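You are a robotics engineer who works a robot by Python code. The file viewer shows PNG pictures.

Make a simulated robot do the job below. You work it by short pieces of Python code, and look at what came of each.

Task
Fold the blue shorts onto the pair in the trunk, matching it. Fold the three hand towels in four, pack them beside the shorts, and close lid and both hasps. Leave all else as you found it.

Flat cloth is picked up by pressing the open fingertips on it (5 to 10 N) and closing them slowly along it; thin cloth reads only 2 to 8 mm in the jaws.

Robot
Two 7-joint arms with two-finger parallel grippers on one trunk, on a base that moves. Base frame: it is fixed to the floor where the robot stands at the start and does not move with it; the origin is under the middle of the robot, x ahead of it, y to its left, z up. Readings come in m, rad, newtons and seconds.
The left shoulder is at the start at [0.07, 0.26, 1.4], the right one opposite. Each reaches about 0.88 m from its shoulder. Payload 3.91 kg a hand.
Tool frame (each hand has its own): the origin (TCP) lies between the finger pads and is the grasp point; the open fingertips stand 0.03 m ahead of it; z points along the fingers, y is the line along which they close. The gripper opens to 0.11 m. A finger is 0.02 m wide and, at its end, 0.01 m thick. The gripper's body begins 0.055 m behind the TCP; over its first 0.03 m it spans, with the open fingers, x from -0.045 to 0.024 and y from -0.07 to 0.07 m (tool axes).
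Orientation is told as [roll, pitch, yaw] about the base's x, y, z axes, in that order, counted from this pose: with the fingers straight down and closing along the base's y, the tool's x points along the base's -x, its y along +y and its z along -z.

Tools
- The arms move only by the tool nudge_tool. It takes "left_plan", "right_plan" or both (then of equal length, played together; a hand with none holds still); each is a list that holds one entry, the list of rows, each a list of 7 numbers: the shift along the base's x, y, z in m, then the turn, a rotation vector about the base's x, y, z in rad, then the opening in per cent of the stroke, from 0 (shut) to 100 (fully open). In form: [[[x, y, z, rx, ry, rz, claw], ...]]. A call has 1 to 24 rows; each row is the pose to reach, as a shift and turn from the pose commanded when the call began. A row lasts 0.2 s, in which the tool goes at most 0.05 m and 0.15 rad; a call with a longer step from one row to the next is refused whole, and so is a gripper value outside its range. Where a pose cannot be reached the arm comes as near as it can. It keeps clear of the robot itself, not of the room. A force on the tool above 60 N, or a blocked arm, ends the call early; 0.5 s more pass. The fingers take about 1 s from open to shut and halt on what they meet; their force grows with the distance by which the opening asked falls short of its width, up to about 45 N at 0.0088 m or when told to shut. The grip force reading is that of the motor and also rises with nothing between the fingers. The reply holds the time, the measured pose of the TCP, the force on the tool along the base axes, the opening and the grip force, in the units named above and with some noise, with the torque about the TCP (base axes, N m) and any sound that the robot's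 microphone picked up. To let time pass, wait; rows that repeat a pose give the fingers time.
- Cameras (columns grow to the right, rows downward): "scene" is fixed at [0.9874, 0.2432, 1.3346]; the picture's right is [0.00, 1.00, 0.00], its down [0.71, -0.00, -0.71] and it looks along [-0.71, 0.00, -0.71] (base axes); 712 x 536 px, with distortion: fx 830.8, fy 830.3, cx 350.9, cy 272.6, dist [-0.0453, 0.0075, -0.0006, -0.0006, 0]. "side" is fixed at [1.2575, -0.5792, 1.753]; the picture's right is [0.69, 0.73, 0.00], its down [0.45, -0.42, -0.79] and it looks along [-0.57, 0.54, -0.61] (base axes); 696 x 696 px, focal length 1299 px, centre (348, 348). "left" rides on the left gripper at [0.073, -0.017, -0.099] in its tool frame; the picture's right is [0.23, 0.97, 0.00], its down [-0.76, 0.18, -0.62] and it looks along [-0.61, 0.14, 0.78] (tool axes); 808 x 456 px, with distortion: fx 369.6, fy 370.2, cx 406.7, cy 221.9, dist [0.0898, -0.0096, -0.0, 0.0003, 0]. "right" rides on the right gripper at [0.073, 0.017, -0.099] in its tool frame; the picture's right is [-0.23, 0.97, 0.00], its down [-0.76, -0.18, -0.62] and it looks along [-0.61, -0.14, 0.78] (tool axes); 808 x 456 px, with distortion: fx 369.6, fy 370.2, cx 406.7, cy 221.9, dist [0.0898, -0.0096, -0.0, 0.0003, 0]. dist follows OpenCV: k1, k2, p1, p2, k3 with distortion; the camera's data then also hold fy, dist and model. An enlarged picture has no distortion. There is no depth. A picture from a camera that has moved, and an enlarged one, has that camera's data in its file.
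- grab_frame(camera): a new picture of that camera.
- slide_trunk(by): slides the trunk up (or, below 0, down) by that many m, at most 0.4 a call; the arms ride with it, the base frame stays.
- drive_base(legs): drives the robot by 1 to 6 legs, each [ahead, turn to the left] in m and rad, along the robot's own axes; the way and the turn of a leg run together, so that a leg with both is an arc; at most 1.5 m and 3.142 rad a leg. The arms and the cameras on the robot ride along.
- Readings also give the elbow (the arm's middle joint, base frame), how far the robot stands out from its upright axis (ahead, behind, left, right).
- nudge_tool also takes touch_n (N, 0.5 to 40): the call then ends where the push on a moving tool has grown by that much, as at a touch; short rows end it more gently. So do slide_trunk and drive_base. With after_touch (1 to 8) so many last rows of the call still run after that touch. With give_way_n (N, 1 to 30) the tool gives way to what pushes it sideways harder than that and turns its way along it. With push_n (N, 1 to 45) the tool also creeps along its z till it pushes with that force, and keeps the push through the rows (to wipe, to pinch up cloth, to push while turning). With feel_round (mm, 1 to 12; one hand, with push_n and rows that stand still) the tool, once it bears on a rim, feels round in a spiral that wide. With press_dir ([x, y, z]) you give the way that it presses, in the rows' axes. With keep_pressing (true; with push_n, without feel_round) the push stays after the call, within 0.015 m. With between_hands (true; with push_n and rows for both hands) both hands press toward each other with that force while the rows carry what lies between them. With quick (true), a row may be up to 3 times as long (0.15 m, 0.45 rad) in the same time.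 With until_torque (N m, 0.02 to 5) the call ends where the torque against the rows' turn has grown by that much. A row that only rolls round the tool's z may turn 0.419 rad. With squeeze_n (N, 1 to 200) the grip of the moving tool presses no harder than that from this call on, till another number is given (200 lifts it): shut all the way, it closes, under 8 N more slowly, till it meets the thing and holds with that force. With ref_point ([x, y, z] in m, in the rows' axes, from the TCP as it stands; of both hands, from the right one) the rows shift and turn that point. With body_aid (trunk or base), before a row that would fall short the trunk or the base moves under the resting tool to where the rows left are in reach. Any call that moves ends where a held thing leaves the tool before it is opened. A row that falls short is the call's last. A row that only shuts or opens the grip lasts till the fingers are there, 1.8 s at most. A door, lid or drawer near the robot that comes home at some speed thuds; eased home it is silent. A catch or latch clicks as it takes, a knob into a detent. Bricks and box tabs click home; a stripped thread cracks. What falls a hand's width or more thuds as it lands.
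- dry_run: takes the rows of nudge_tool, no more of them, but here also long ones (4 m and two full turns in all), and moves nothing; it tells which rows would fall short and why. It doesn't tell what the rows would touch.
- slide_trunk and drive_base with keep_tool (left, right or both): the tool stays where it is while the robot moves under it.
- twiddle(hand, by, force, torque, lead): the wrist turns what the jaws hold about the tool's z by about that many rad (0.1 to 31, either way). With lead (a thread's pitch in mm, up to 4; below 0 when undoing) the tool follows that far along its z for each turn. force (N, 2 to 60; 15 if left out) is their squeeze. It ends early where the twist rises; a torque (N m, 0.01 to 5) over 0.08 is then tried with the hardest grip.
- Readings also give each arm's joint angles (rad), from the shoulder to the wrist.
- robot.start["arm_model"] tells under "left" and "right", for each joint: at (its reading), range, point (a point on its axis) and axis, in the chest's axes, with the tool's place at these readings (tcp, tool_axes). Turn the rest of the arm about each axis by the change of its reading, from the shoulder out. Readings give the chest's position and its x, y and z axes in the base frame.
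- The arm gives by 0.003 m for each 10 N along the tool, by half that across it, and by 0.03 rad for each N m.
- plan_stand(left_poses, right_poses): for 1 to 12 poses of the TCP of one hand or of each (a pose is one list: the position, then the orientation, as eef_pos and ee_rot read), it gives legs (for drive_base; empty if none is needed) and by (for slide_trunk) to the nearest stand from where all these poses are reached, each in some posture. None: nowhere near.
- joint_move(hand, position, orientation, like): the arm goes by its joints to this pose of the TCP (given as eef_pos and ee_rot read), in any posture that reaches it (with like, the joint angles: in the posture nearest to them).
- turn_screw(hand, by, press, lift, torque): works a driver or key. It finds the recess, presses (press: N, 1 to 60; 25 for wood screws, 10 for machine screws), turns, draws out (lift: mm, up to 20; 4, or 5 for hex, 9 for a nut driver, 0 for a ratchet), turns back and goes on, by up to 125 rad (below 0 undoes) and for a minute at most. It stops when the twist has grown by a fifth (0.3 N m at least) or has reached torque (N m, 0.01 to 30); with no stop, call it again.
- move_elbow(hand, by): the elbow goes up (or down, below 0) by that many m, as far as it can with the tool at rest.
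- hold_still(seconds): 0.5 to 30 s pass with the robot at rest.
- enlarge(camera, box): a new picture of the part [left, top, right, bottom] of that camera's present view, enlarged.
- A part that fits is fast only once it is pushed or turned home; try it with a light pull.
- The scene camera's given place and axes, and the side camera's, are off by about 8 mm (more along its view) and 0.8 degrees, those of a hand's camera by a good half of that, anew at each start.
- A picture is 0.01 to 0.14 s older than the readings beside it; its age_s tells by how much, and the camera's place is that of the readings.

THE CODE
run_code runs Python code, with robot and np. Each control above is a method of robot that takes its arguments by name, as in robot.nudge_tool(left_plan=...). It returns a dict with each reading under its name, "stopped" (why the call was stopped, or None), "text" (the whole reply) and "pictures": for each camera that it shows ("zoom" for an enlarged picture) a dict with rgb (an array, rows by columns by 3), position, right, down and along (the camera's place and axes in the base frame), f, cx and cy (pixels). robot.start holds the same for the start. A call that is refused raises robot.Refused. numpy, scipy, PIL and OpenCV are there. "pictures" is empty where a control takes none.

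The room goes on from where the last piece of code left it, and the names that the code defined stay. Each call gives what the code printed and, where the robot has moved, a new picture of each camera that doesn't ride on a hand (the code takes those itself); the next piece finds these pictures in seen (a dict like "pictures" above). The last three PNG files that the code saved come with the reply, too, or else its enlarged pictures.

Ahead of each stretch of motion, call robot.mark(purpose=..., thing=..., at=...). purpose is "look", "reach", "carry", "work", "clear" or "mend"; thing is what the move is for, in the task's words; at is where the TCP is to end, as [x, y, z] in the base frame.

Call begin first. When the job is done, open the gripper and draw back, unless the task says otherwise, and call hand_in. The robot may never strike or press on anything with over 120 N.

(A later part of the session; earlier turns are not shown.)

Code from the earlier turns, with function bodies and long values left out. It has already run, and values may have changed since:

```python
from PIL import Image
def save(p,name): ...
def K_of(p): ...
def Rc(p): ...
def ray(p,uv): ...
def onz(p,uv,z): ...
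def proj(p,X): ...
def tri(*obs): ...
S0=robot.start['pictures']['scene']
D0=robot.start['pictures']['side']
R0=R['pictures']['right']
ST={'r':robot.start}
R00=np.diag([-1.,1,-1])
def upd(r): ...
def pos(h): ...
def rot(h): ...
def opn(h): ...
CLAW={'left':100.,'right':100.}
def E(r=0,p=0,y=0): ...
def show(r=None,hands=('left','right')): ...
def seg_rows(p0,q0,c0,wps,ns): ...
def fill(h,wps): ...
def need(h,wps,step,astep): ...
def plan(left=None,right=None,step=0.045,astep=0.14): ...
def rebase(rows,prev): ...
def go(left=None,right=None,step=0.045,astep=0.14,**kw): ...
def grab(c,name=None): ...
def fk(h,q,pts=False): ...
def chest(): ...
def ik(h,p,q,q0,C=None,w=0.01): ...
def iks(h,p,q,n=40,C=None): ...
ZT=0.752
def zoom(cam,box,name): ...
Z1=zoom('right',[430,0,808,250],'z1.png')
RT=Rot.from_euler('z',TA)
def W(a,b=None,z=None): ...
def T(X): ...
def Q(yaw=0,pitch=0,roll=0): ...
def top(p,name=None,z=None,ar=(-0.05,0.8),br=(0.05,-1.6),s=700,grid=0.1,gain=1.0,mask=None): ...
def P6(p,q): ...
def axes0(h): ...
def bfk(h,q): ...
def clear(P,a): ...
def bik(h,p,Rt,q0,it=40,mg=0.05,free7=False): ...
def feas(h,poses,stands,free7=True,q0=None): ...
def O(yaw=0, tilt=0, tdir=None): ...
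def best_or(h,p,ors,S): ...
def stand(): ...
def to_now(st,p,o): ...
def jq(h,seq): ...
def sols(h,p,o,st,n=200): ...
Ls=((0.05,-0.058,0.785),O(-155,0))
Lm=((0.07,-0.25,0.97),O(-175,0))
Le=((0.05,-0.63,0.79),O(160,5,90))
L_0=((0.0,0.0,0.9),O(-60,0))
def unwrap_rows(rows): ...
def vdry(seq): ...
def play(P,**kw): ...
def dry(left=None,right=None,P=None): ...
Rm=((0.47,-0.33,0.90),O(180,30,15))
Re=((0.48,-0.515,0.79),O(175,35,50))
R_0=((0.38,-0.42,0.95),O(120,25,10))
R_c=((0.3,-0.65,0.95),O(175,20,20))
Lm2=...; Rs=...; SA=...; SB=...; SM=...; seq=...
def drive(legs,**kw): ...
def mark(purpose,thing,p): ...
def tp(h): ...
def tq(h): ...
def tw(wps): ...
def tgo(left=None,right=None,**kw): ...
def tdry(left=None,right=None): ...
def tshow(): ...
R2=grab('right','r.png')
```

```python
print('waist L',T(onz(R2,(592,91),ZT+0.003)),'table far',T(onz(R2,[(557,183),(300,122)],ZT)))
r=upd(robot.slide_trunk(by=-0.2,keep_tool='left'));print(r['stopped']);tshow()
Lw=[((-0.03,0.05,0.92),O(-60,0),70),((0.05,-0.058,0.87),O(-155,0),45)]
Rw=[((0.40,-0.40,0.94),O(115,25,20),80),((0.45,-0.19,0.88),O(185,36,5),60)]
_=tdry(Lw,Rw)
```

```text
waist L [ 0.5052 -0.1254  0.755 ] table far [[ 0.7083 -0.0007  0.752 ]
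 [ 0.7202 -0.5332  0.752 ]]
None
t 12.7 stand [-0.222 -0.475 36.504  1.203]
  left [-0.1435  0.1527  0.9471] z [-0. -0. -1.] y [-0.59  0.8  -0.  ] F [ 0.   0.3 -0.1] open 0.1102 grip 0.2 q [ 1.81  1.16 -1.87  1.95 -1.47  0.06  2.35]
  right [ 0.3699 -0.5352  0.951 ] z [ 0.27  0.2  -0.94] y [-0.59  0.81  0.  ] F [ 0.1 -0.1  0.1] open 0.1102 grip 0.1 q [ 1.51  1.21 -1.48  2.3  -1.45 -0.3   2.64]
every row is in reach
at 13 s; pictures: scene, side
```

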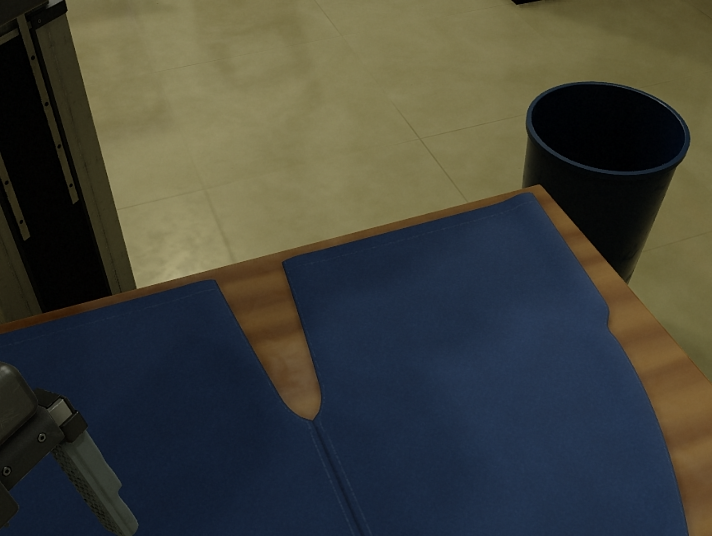

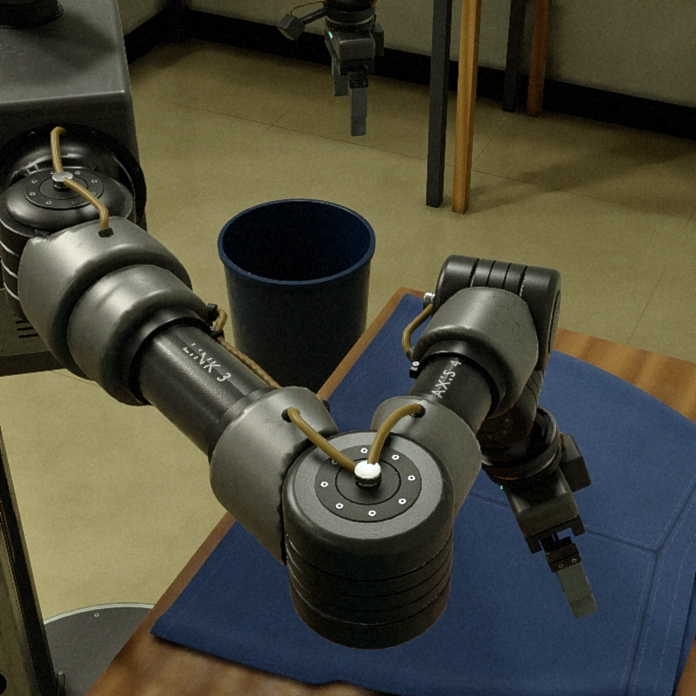

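```python
mark('reach','blue shorts',(0.45,-0.19,0.88))
tgo(Lw,Rw)
L3=grab('left','l.png');R3=grab('right','r.png')
print(T(ST['r']['right_elbow']),T(ST['r']['left_elbow']))
```

```text
t 18.9 stand [-0.222 -0.475 36.504  1.2  ]
  left [ 0.0493 -0.0584  0.87  ] z [-0.  0. -1.] y [ 0.43 -0.9  -0.  ] F [ 0.2  0.5 -0.4] open 0.049 grip 0.2 q [ 1.77  0.36 -2.15  1.96 -1.04  0.   -0.23]
  right [ 0.4497 -0.1902  0.8797] z [ 0.59  0.05 -0.81] y [ 0.09 -1.    0.  ] F [0.6 0.2 0.3] open 0.0652 grip 0.0 q [ 1.65  0.03 -2.2   1.11 -1.1  -0.29  0.12]
[ 0.2862 -0.4069  1.21  ] [-0.0976  0.0775  1.256 ]
at 19 s; pictures: scene, side, l.png, r.png
```

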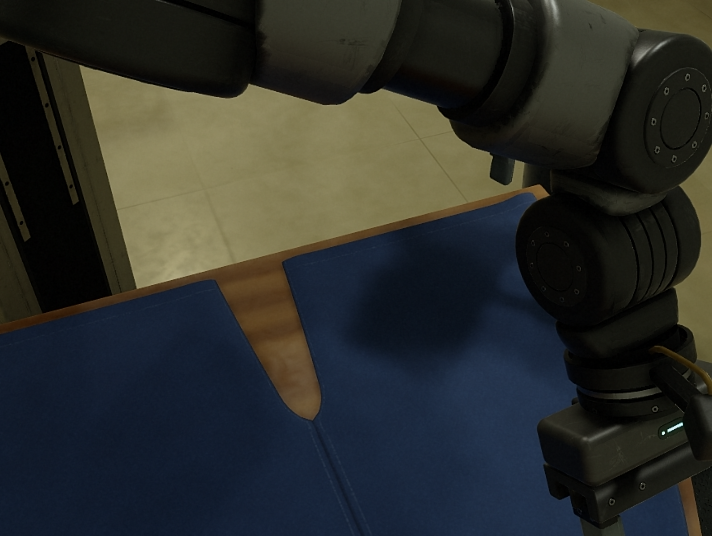

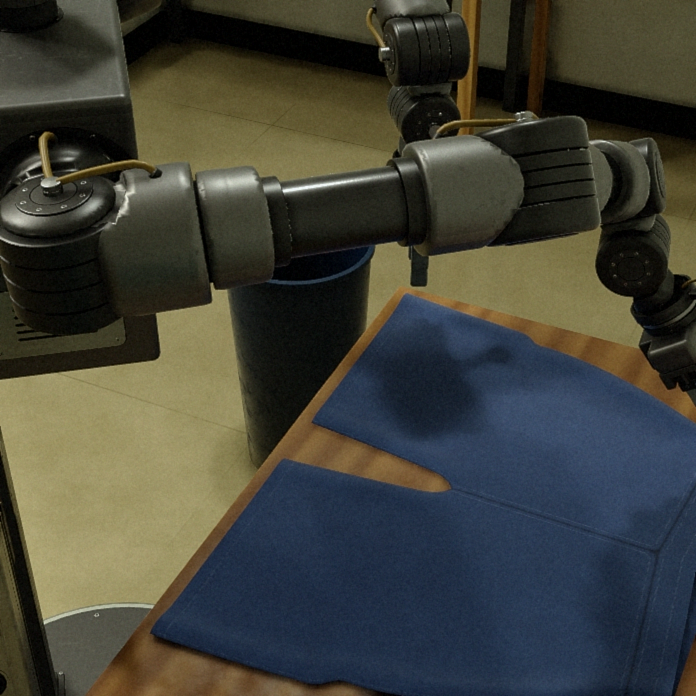

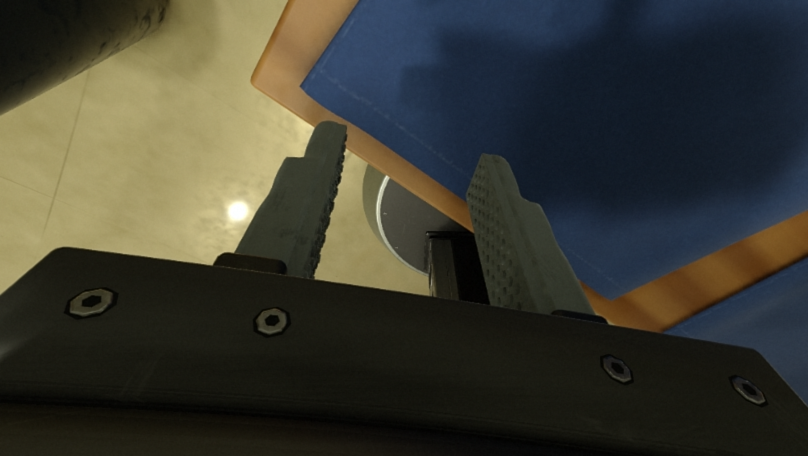

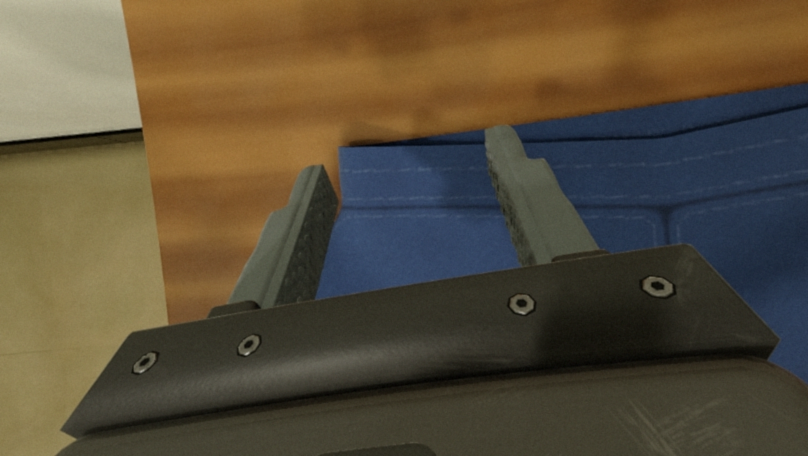

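```python
print('hem L',T(onz(L3,[(300,86),(358,0),(610,299),(252,82)],ZT+0.003)))
print('waist',T(onz(R3,[(339,147),(341,207),(668,207),(668,135),(807,82)],ZT+0.003)))
print(T(tri((R3,(339,147)),(R2,(592,91)))[0]),tri((R3,(339,147)),(R2,(592,91)))[1])
print(T(tri((L3,(300,86)),(S0,(530,192)),(D0,(405,294)))[0]))
print('right hem',T(onz(R0,(281,241),ZT+0.003)),T(onz(D0,(151,632),ZT+0.003)),'right waist',T(onz(Z1,(667,212),ZT+0.003)))
```

```text
hem L [[ 0.0143 -0.0099  0.755 ]
 [ 0.069  -0.0128  0.755 ]
 [ 0.0176 -0.3063  0.755 ]
 [-0.0006  0.0115  0.755 ]]
waist [[ 0.4977 -0.132   0.755 ]
 [ 0.4571 -0.1288  0.755 ]
 [ 0.4369 -0.3305  0.755 ]
 [ 0.4791 -0.3328  0.755 ]
 [ 0.4976 -0.398   0.755 ]]
[ 0.4974 -0.1365  0.767 ] [0.0021, 0.0021]
[ 0.01   -0.0121  0.7513]
right hem [ 0.0191 -0.6454  0.755 ] [ 0.0172 -0.649   0.755 ] right waist [ 0.5026 -0.5309  0.755 ]
at 19 s; pictures: none, as the robot has not moved
```

```python
mark('reach','blue shorts',(0.46,-0.170,0.787))
tgo([((0.047,-0.053,0.795),None,45)],[((0.46,-0.170,0.795),None,45)],step=0.03)
def hold_rows(h,n,c=None): return [[0,0,0,0,0,0,CLAW[h] if c is None else c] for i in range(n)]
def press(hands,f=7,n=4):
    r=play({h:hold_rows(h,n) for h in hands},push_n=f,press_dir=[0,0,-1]);print(r['text'].split('left_eef_pos')[0]);tshow();return r
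r=press(['left','right'])
print(r['text'])
L4=grab('left','l.png');R4=grab('right','r.png')
```

```text
t 20.4 stand [-0.222 -0.474 36.499  1.202]
  left [ 0.0475 -0.0528  0.7945] z [-0.  0. -1.] y [ 0.42 -0.91 -0.  ] F [0.3 0.2 0.2] open 0.049 grip 0.1 q [ 1.58  0.37 -2.15  1.82 -1.01 -0.13 -0.36]
  right [ 0.4604 -0.1699  0.7945] z [ 0.59  0.05 -0.81] y [ 0.09 -1.    0.  ] F [ 0.3 -0.2  1.2] open 0.049 grip 0.1 q [ 1.4  -0.06 -2.14  0.71 -0.98 -0.33 -0.13]
clock: 21.3

t 21.3 stand [-0.223 -0.476 36.504  1.202]
  left [ 0.0474 -0.0531  0.7925] z [-0.  0. -1.] y [ 0.42 -0.91 -0.  ] F [0.7 0.8 6.6] open 0.049 grip 0.0 q [ 1.57  0.36 -2.15  1.82 -1.01 -0.13 -0.36]
  right [ 0.4601 -0.1702  0.7931] z [ 0.59  0.05 -0.81] y [ 0.09 -1.    0.  ] F [1.  0.  5.8] open 0.049 grip 0.1 q [ 1.4  -0.06 -2.15  0.7  -0.98 -0.33 -0.13]
clock: 21.3
left_eef_pos: [0.3354, 0.4176, 0.7925]
left_ee_rot: [-0.004, 0.0, -2.337]
left_ft_force: [0.4, 1.0, 6.6]
left_mean force: [0.08, 0.55, 3.95]
left_ft_torque: [-0.04, 0.01, 0.02]
left_opening: 0.049
left_finger_force: 0.0
left_joint angles: [1.574, 0.365, -2.15, 1.815, -1.009, -0.129, -0.361]
left_elbow: [0.155, 0.491, 1.186]
right_eef_pos: [0.7625, 0.4577, 0.7931]
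right_ee_rot: [0.0, 0.634, -2.684]
right_ft_force: [0.9, 0.4, 5.8]
right_mean force: [0.33, 0.26, 3.18]
right_ft_torque: [-0.03, 0.03, -0.02]
right_opening: 0.049
right_finger_force: 0.1
right_joint angles: [1.396, -0.065, -2.147, 0.698, -0.976, -0.332, -0.129]
right_elbow: [0.648, 0.184, 1.12]
left joints allow a turn about the tool's z of: [2.793, -3.491]
right joints allow a turn about the tool's z of: [6.109, -3.142]
trunk travel left (down, up): [-0.711, 0.229]
robot x, y, heading: [0.2384, -0.0742, 1.008]
stands out: [0.77, 0.28, 0.44, 0.32]
chest position: [0.236, -0.0741, 1.2017]
chest axes: [[0.5343, 0.8453, 0.0011], [-0.8453, 0.5343, -0.0001], [-0.0007, -0.0008, 1.0]]
at 21 s; pictures: scene, side, l.png, r.png
```

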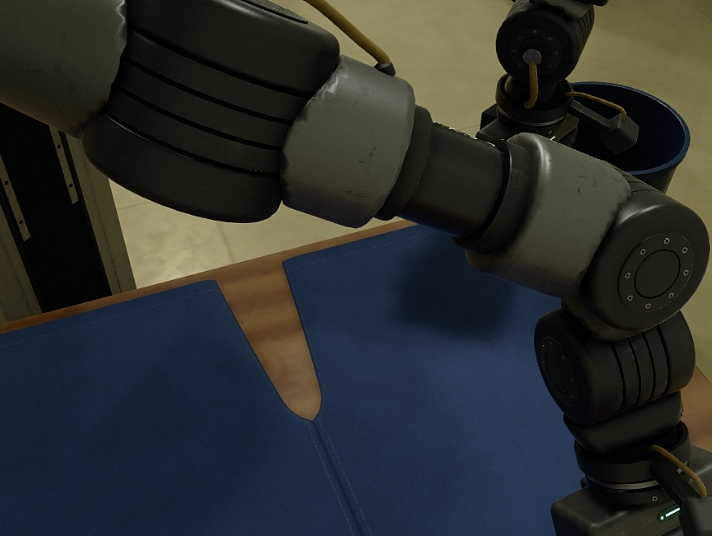

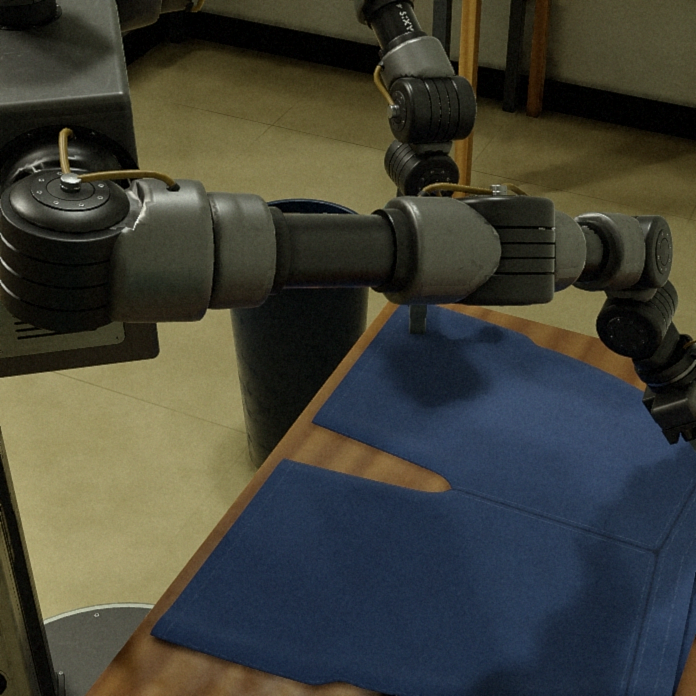

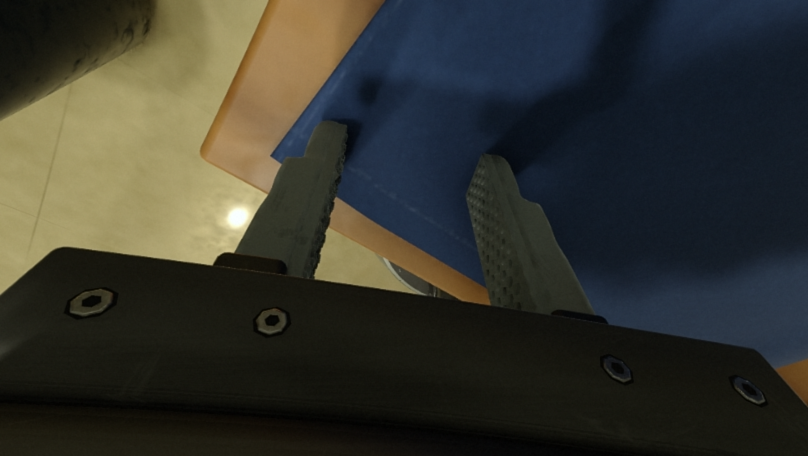

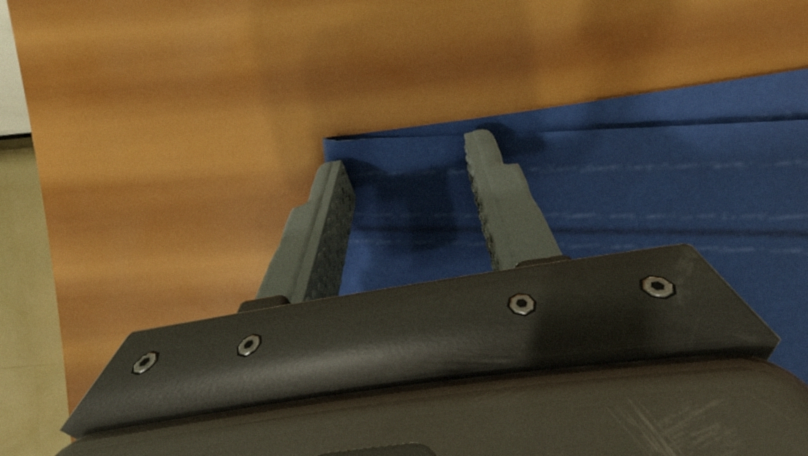

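```python
ZT=0.758
def pinch(hands,f=7,dc=5):
    n=int(np.ceil(max(CLAW[h] for h in hands)/dc))
    P={h:[[0,0,0,0,0,0,max(0,CLAW[h]*(1-(i+1)/n))] for i in range(n)]+[[0]*7]*2 for h in hands}
    r=play(P,push_n=f,press_dir=[0,0,-1]);tshow();return r
mark('work','blue shorts',(0.46,-0.170,0.793))
r=pinch(['left','right'])
L4=grab('left','l.png');R4=grab('right','r.png')
```

```text
t 30.3 stand [-0.223 -0.476 36.504  1.202]
  left [ 0.0477 -0.0539  0.7929] z [ 0.  0. -1.] y [ 0.42 -0.91 -0.  ] F [2.2 0.1 7. ] open 0.0086 grip 11.8 q [ 1.57  0.37 -2.14  1.82 -1.01 -0.14 -0.36]
  right [ 0.4593 -0.1702  0.7932] z [ 0.59  0.05 -0.81] y [ 0.09 -1.    0.  ] F [-0.8  0.1  6.1] open 0.0058 grip 5.1 q [ 1.4  -0.06 -2.14  0.7  -0.98 -0.33 -0.13]
at 30 s; pictures: scene, side, l.png, r.png
```

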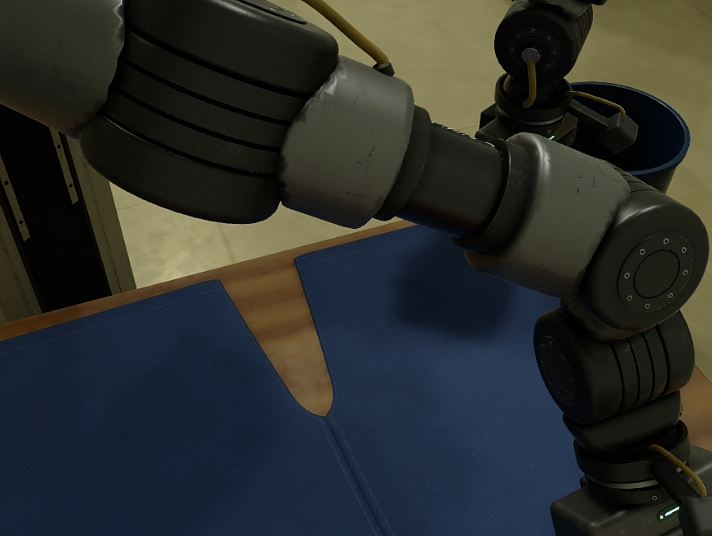

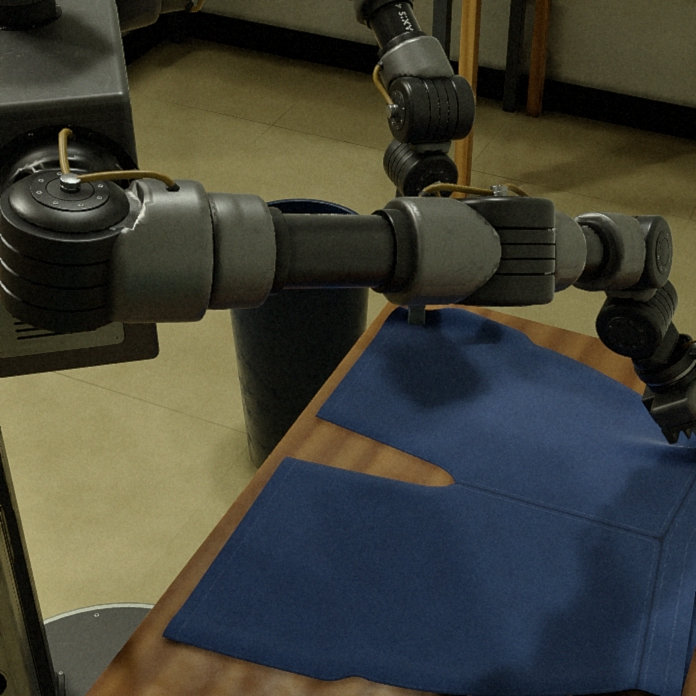

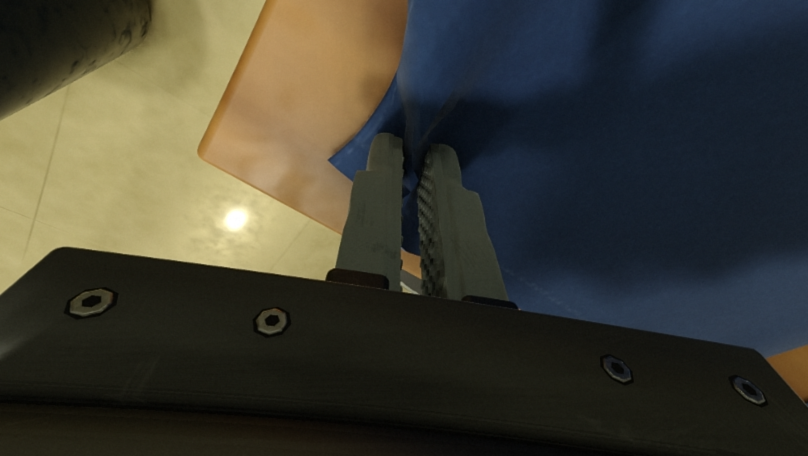

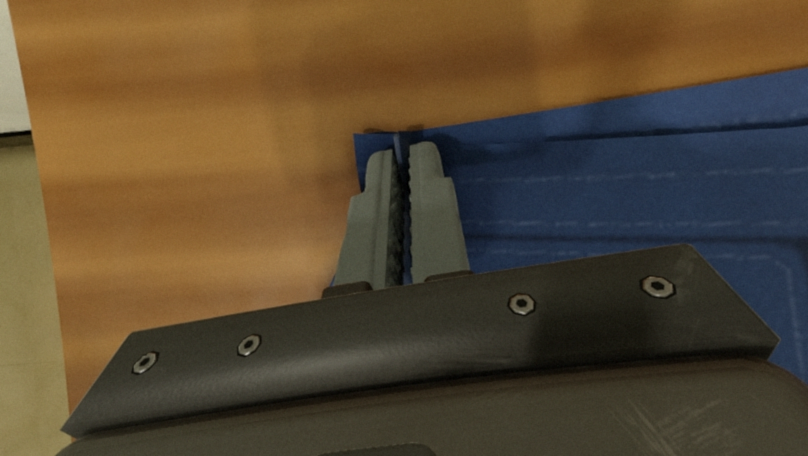

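```python
D=seen['side'];S=seen['scene']
for nm,d,uv in (('RH0',D0,(151,632)),('RH',D,(163,635)),('crotch0',D0,(452,489)),('crotch',D,(454,484)),('wc0',D0,(657,552)),('wc',D,(662,537)),('Rin0',D0,(282,460)),('Rin',D,(286,457))): print(nm,T(onz(d,uv,ZT+0.003)))
print(T(onz(L4,(329,160),ZT+0.003)),T(onz(R4,(355,133),ZT+0.003)))
mark('work','blue shorts',(0.46,-0.20,0.85))
tgo([((0.05,-0.075,0.83),O(-158,0),0),((0.055,-0.11,0.88),O(-162,0),0)],[((0.46,-0.18,0.82),O(185,35,5),0),((0.46,-0.205,0.855),O(184,34,6),0)],step=0.025)
L4=grab('left','l.png');R4=grab('right','r.png')
```

```text
RH0 [ 0.0204 -0.653   0.761 ]
RH [ 0.0328 -0.6512  0.761 ]
crotch0 [ 0.2105 -0.3434  0.761 ]
crotch [ 0.2096 -0.3352  0.761 ]
wc0 [ 0.4366 -0.3391  0.761 ]
wc [ 0.4359 -0.3159  0.761 ]
Rin0 [ 0.0215 -0.3819  0.761 ]
Rin [ 0.0233 -0.3756  0.761 ]
[ 0.0316 -0.0283  0.761 ] [ 0.4953 -0.1475  0.761 ]
t 31.8 stand [-0.222 -0.475 36.504  1.202]
  left [ 0.0549 -0.1085  0.8766] z [-0.01 -0.   -1.  ] y [ 0.31 -0.95  0.  ] F [ 0.9 -0.  -0.5] open 0.0036 grip 42.0 q [ 1.72  0.29 -2.03  2.   -1.13 -0.03 -0.22]
  right [ 0.4608 -0.2046  0.8513] z [ 0.56  0.05 -0.83] y [ 0.07 -1.   -0.02] F [-0.4  0.6 -0.1] open 0.004 grip 45.1 q [ 1.54  0.12 -2.05  1.06 -1.11 -0.39 -0.  ]
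at 32 s; pictures: scene, side, l.png, r.png
```

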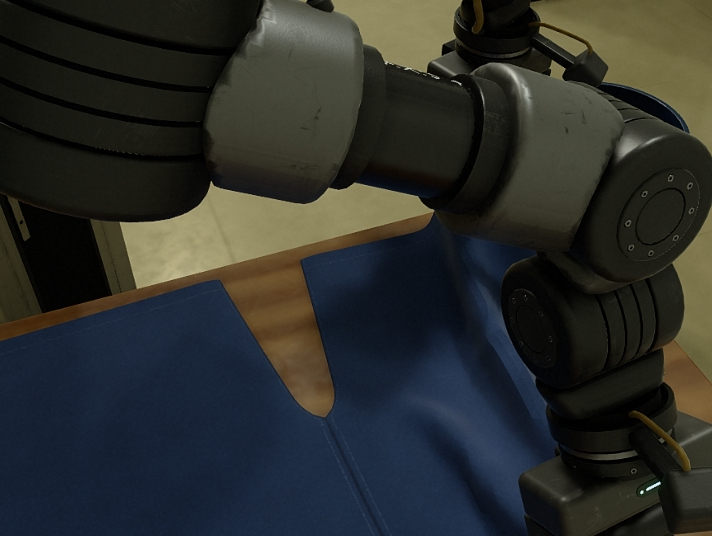

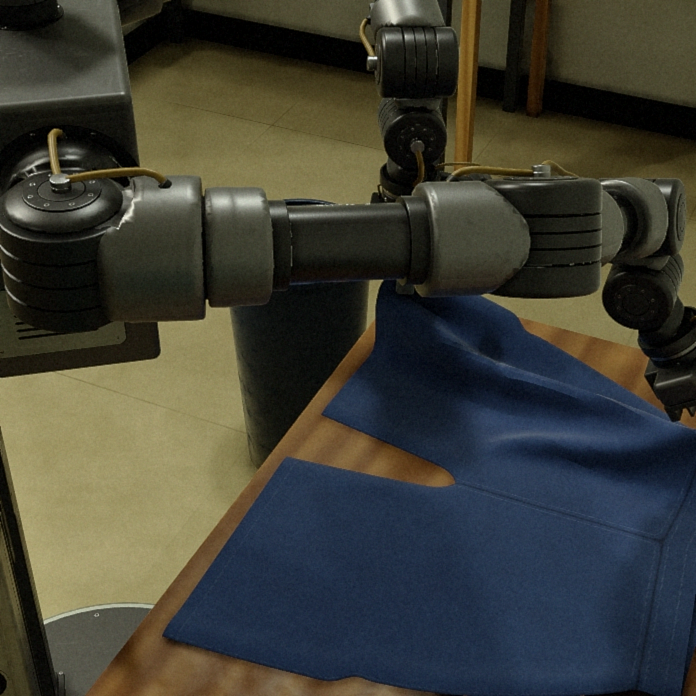

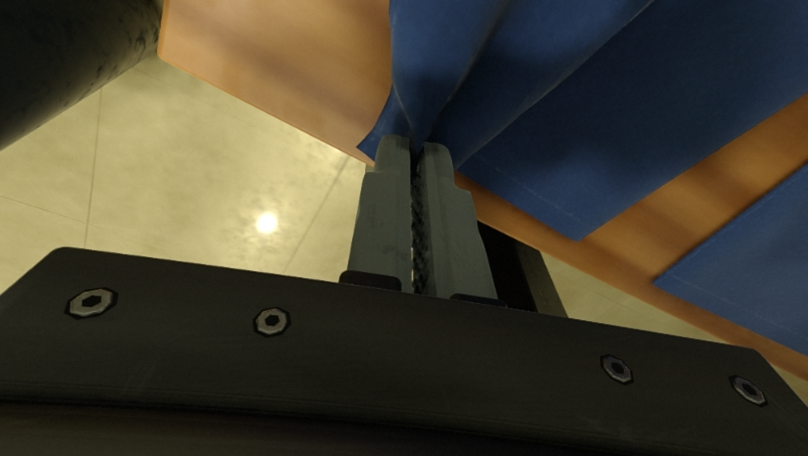

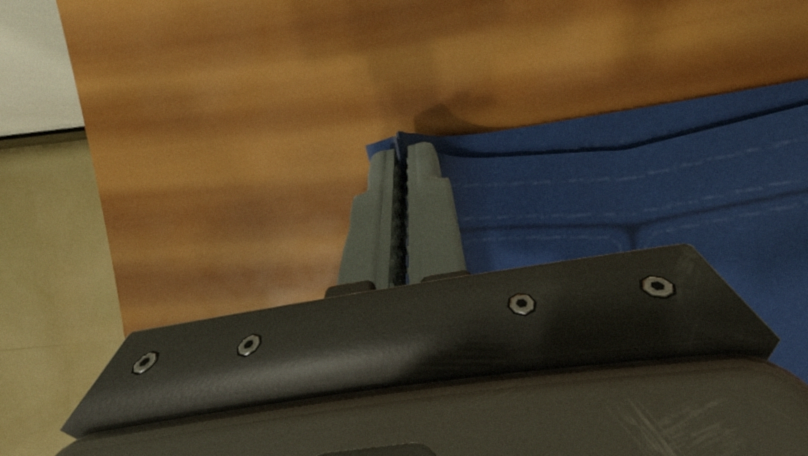

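```python
Lw=[((0.06,-0.19,0.945),O(-170,0),0),((0.07,-0.27,0.98),O(-178,3,-45),0),((0.085,-0.33,0.985),O(178,6,-45),0),((0.095,-0.36,0.975),O(176,8,-45),0)]
Rw=[((0.462,-0.26,0.89),O(184,33,12),0),((0.465,-0.33,0.895),O(182,34,25),0),((0.466,-0.40,0.865),O(182,37,42),0),((0.466,-0.45,0.815),O(182,42,55),0)]
r=tdry(Lw,Rw)
if 'every row' in r['text']:
    mark('work','blue shorts',(0.466,-0.45,0.815))
    tgo(Lw,Rw,step=0.025)
    L4=grab('left','l.png');R4=grab('right','r.png')
```

```text
every row is in reach
t 36.1 stand [-0.222 -0.475 36.504  1.2  ]
  left [ 0.0948 -0.3604  0.9744] z [ 0.1  -0.1  -0.99] y [-0.07 -0.99  0.09] F [ 0.5  0.4 -0.5] open 0.0036 grip 42.2 q [ 1.9  -0.23 -1.74  2.01 -1.12  0.08 -0.01]
  right [ 0.4658 -0.4506  0.815 ] z [ 0.39  0.55 -0.74] y [ 0.15 -0.83 -0.54] F [ 0.1 -0.  -0.1] open 0.004 grip 45.1 q [ 1.4   1.1  -2.08  1.8  -0.18 -0.38 -0.55]
at 36 s; pictures: scene, side, l.png, r.png
```

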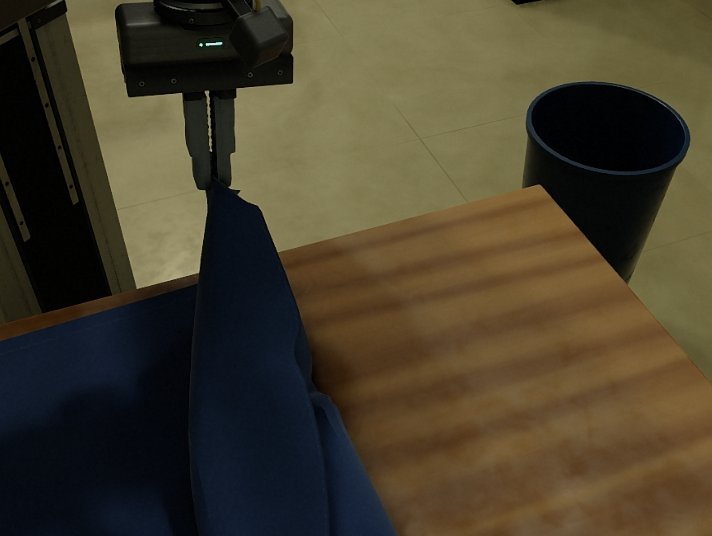

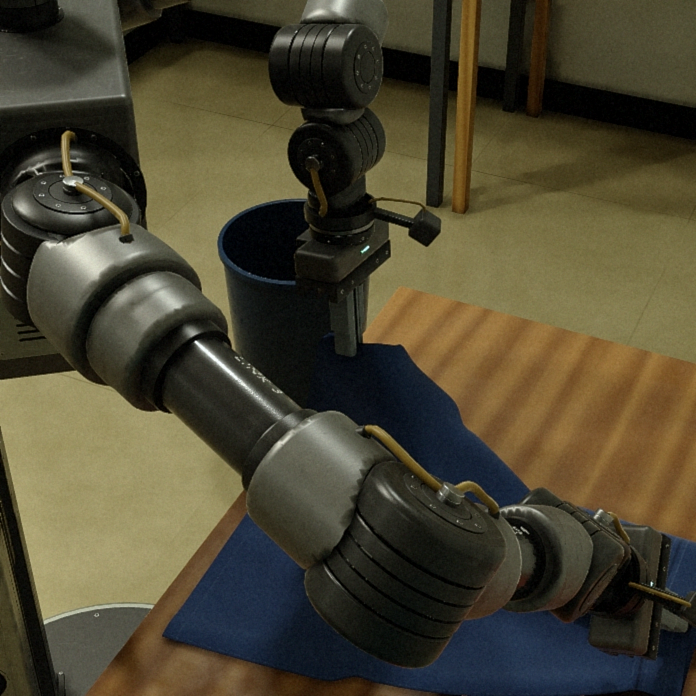

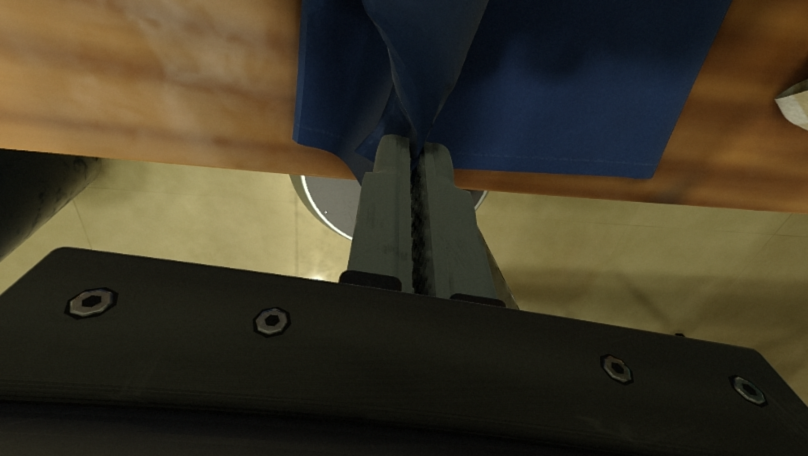

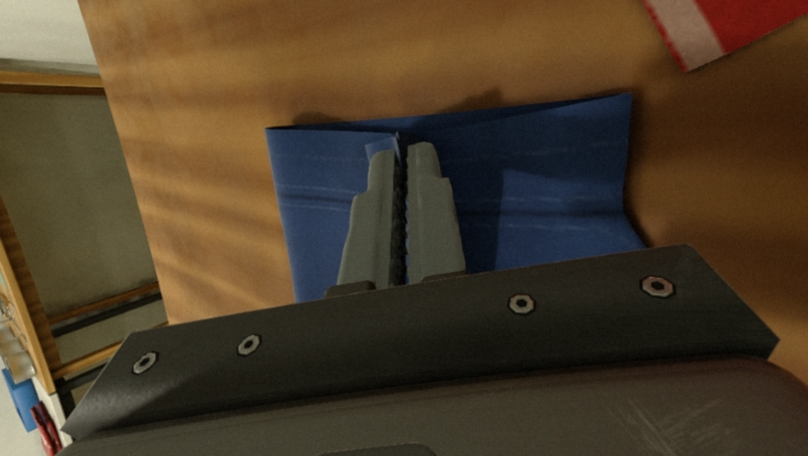

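```python
print('fold top',T(onz(R4,(266,128),ZT+0.012)),'fold low',T(onz(R4,(295,300),ZT+0.012)),'right waist',T(onz(R4,(631,93),ZT+0.004)),T(onz(R4,(622,210),ZT+0.004)))
print('hem right',T(onz(L4,(653,179),ZT+0.004)),'left leg inner',T(onz(L4,(294,143),ZT+0.004)))
Z=zoom('right',[250,80,550,250],'z1.png')
S=seen['scene'];Image.fromarray(np.clip(S['rgb']*2.2,0,255).astype(np.uint8)).save('z2.png')
```

```text
fold top [ 0.4943 -0.3047  0.77  ] fold low [ 0.3742 -0.3073  0.77  ] right waist [ 0.4996 -0.5034  0.762 ] [ 0.4613 -0.5049  0.762 ]
hem right [ 0.0276 -0.6511  0.762 ] left leg inner [ 0.0283 -0.2973  0.762 ]
at 36 s; pictures: z1.png, z2.png
```

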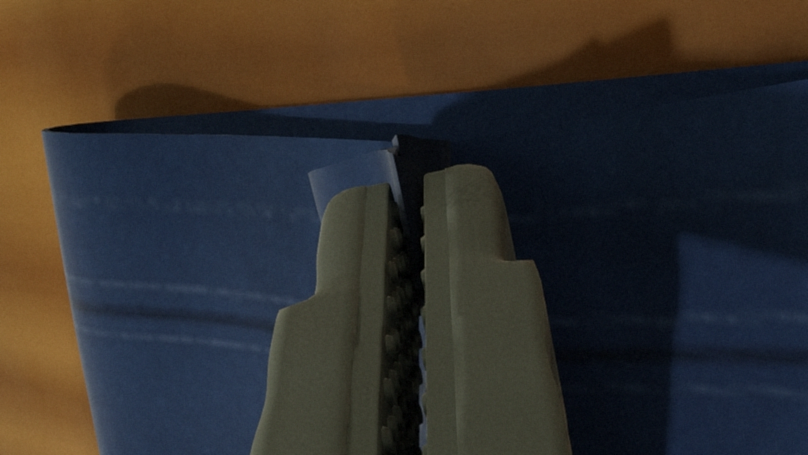

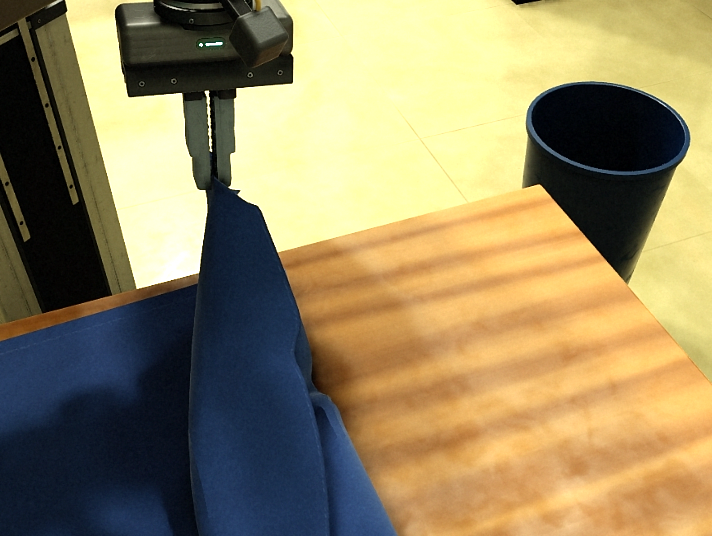

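```python
mark('work','blue shorts',(0.467,-0.455,0.807))
tgo(None,[((0.467,-0.455,0.807),None,0)],step=0.01)
mark('clear','blue shorts',(0.36,-0.56,0.95))
tgo(None,[((0.467,-0.457,0.809),None,12),((0.467,-0.462,0.811),None,22),((0.466,-0.475,0.815),None,28),((0.46,-0.50,0.83),None,30),((0.43,-0.53,0.88),O(182,38,40),35),((0.36,-0.54,0.97),O(182,32,20),45)],step=0.035)
L4=grab('left','l.png');R4=grab('right','r.png')
```

```text
t 37.8 stand [-0.222 -0.475 36.504  1.2  ]
  left [ 0.095  -0.3608  0.9744] z [ 0.1  -0.1  -0.99] y [-0.07 -0.99  0.09] F [ 0.2  0.2 -0.6] open 0.0036 grip 42.1 q [ 1.9  -0.23 -1.74  2.01 -1.12  0.08 -0.01]
  right [ 0.4676 -0.4539  0.807 ] z [ 0.39  0.55 -0.74] y [ 0.15 -0.83 -0.54] F [-0.2 -0.  -0.2] open 0.004 grip 45.2 q [ 1.38  1.09 -2.08  1.78 -0.16 -0.36 -0.56]
t 40.4 stand [-0.221 -0.476 36.496  1.201]
  left [ 0.0953 -0.3615  0.9743] z [ 0.1  -0.1  -0.99] y [-0.07 -0.99  0.09] F [ 0.1  0.2 -0.6] open 0.0036 grip 42.0 q [ 1.9  -0.24 -1.74  2.01 -1.12  0.08 -0.01]
  right [ 0.3602 -0.5408  0.9703] z [ 0.49  0.18 -0.85] y [ 0.08 -0.98 -0.17] F [ 0.7 -0.1  0.2] open 0.0497 grip 0.1 q [ 2.02  1.07 -2.16  2.5  -1.34 -0.57  0.42]
at 40 s; pictures: scene, side, l.png, r.png
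```

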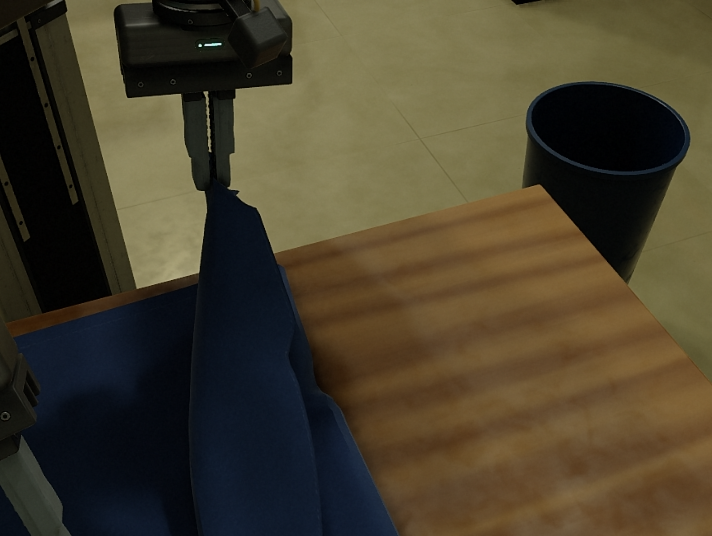

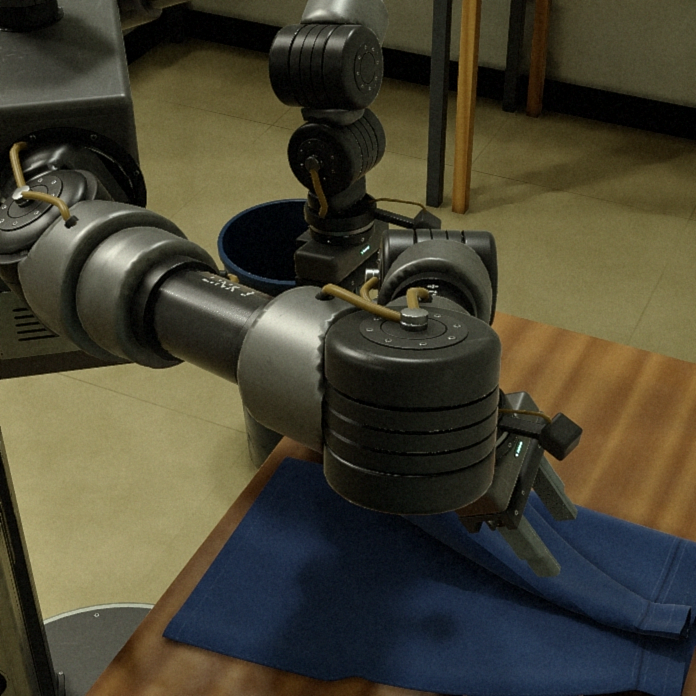

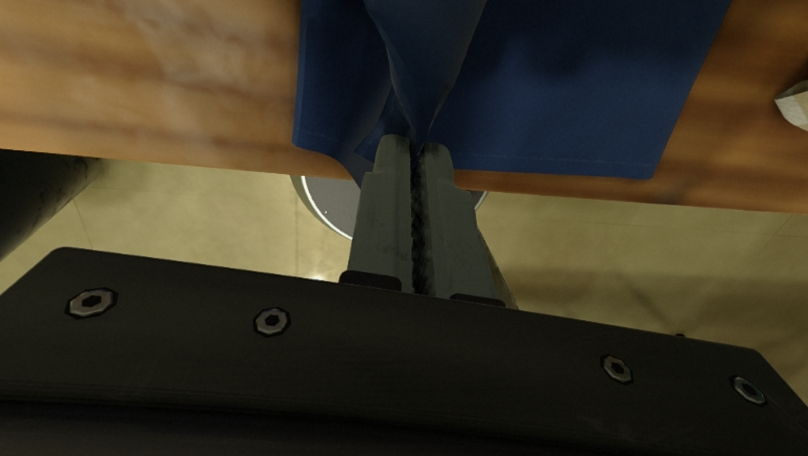

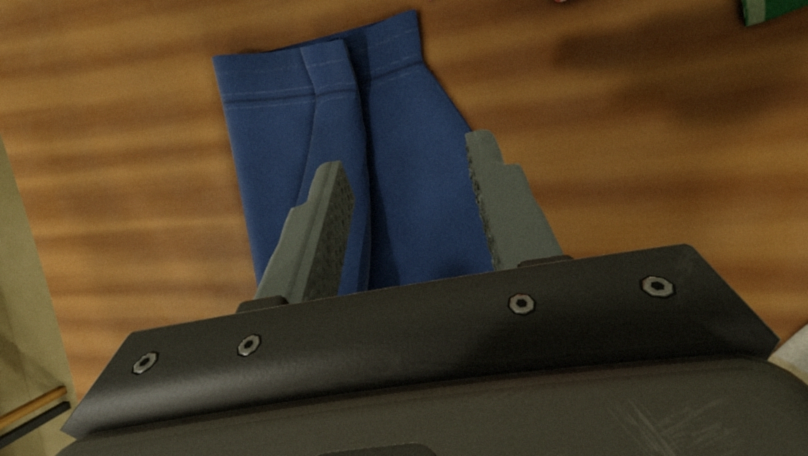

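```python
def here(h): return (tp(h),tq(h))
s0=stand()
def after(s,d,t):
    a=np.radians(s[2]+t/2);c=d*(np.sinc(np.radians(t)/2/np.pi));return np.array([s[0]+c*np.cos(a),s[1]+c*np.sin(a),s[2]+t,s[3]])
for d,t in ((-0.08,-36),(-0.09,-40)):
    SB=after(s0,d,t);print(SB)
    _=vdry([(after(s0,d/2,t/2),dict(left=here('left'))),(SB,dict(left=here('left'))),(SB,dict(left=((0.085,-0.47,0.91),O(168,5,-45)))),(SB,dict(left=((0.075,-0.583,0.81),O(162,0))))])
```

```text
[-0.2959 -0.5011  0.4958  1.2009]
every row is in reach
[-0.3058 -0.5012 -3.5042  1.2009]
every row is in reach
at 40 s; pictures: scene, side
```

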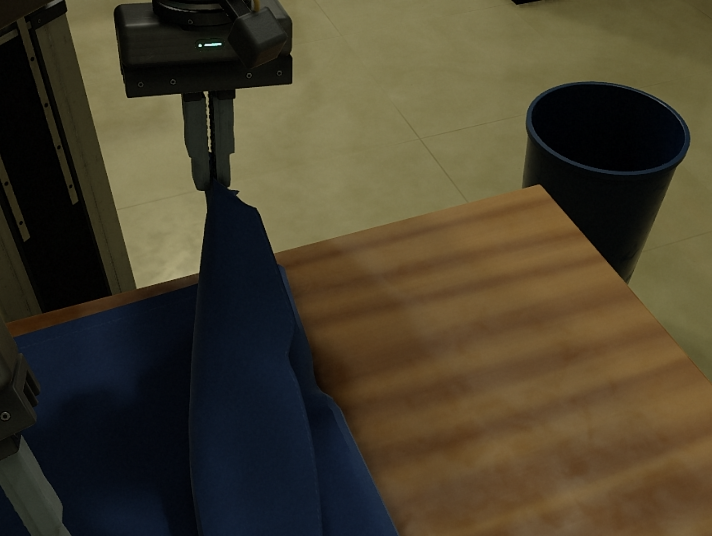

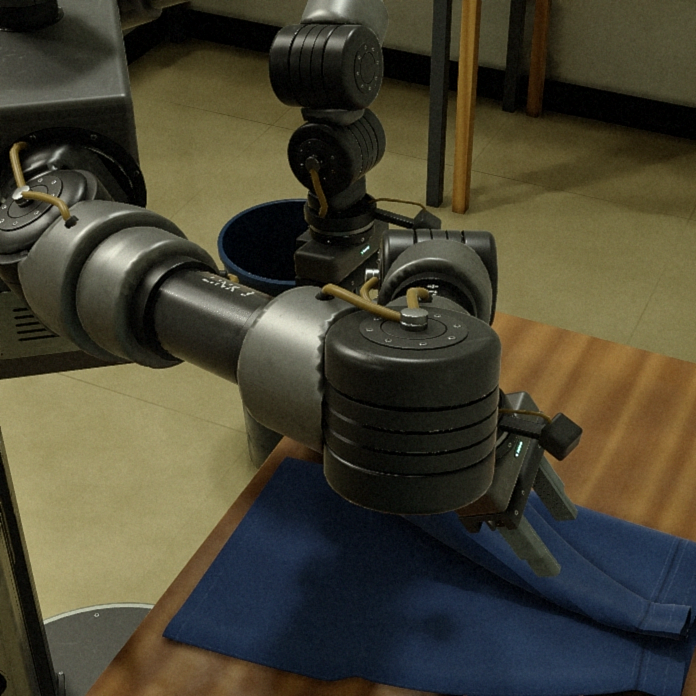

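```python
mark('work','blue shorts',(0.075,-0.583,0.81))
drive([(-0.08,-36)],keep_tool='left');tshow()
R5=grab('right','r.png')
Lw=[((0.11,-0.375,1.012),O(175,5,-45),0),((0.10,-0.42,0.985),O(172,5,-45),0)]
r=tdry(Lw)
if 'every row' in r['text']: tgo(Lw,step=0.025)
L4=grab('left','l.png')
```

```text
drive None [-0.2965 -0.5006  0.9355  1.2001]
t 46.4 stand [-0.296 -0.501  0.935  1.2  ]
  left [ 0.0936 -0.3583  0.975 ] z [ 0.1  -0.1  -0.99] y [-0.07 -0.99  0.09] F [ 0.5  0.  -0.5] open 0.0036 grip 42.3 q [ 1.93  0.39 -1.89  2.38 -1.16 -0.02  0.3 ]
  right [ 0.1392 -0.8917  0.9706] z [ 0.5  -0.14 -0.85] y [-0.51 -0.84 -0.16] F [ 0.5 -0.2  0.3] open 0.0497 grip 0.1 q [ 2.03  1.06 -2.17  2.5  -1.34 -0.56  0.42]
every row is in reach
t 48.0 stand [-0.297 -0.501  0.961  1.2  ]
  left [ 0.0993 -0.42    0.9852] z [ 0.06 -0.06 -1.  ] y [-0.14 -0.99  0.05] F [ 0.5  0.5 -0.4] open 0.0036 grip 41.4 q [ 1.93  0.21 -1.83  2.22 -1.18  0.09  0.27]
  right [ 0.1391 -0.8913  0.9709] z [ 0.51 -0.14 -0.85] y [-0.51 -0.84 -0.16] F [ 0.5 -0.3  0.4] open 0.0497 grip 0.0 q [ 2.03  1.06 -2.17  2.5  -1.34 -0.57  0.43]
at 48 s; pictures: scene, side, r.png, l.png
```

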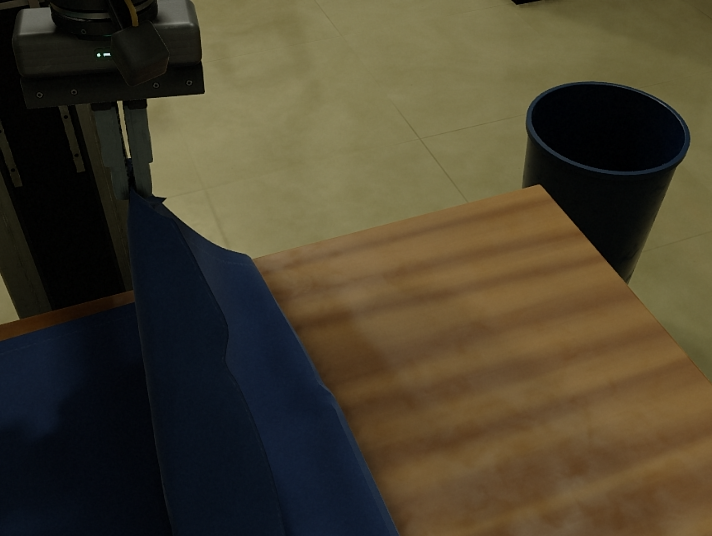

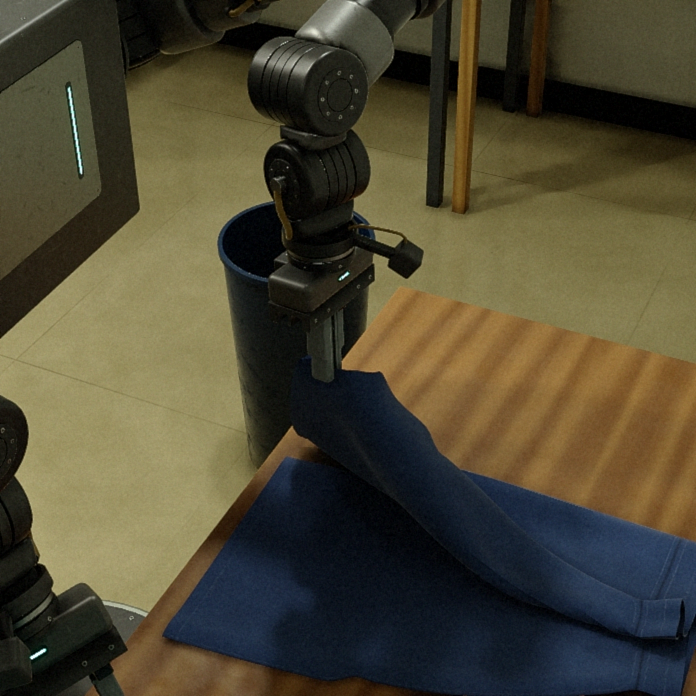

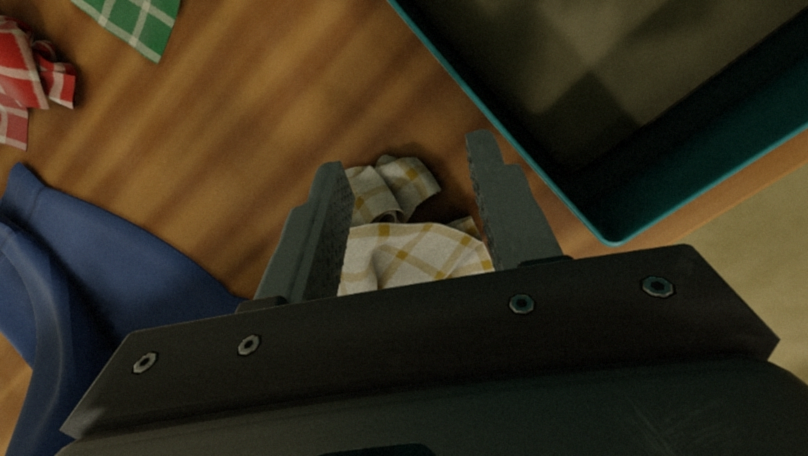

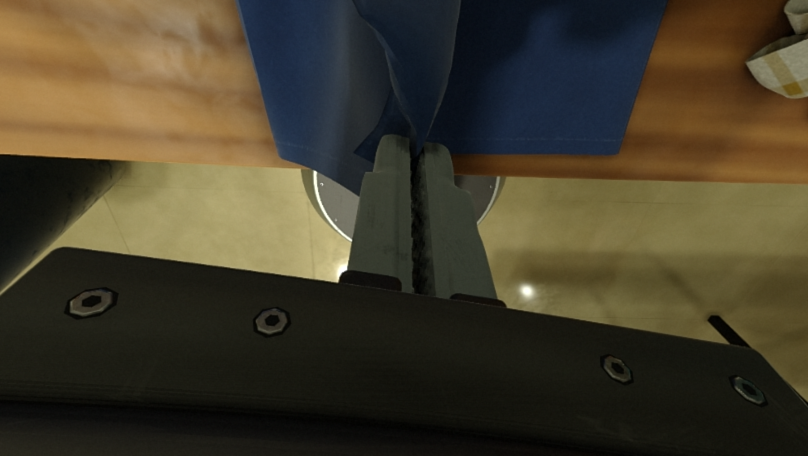

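```python
Lw=[((0.085,-0.50,0.915),O(168,3,-45),0),((0.075,-0.56,0.85),O(164,0),0),((0.072,-0.585,0.808),O(162,0),0)]
r=tdry(Lw)
if 'every row' in r['text']: tgo(Lw,step=0.025)
L4=grab('left','l.png')
```

```text
every row is in reach
t 51.2 stand [-0.297 -0.501  0.961  1.2  ]
  left [ 0.0725 -0.5854  0.8084] z [ 0.  0. -1.] y [-0.31 -0.95 -0.  ] F [0.7 1.2 0.6] open 0.0036 grip 43.1 q [ 1.53 -0.32 -2.01  1.6  -1.15 -0.05  0.02]
  right [ 0.1391 -0.8913  0.9709] z [ 0.51 -0.14 -0.85] y [-0.51 -0.84 -0.16] F [ 0.4 -0.4  0.2] open 0.0497 grip 0.1 q [ 2.03  1.06 -2.17  2.5  -1.34 -0.57  0.43]
at 51 s; pictures: scene, side, l.png
```

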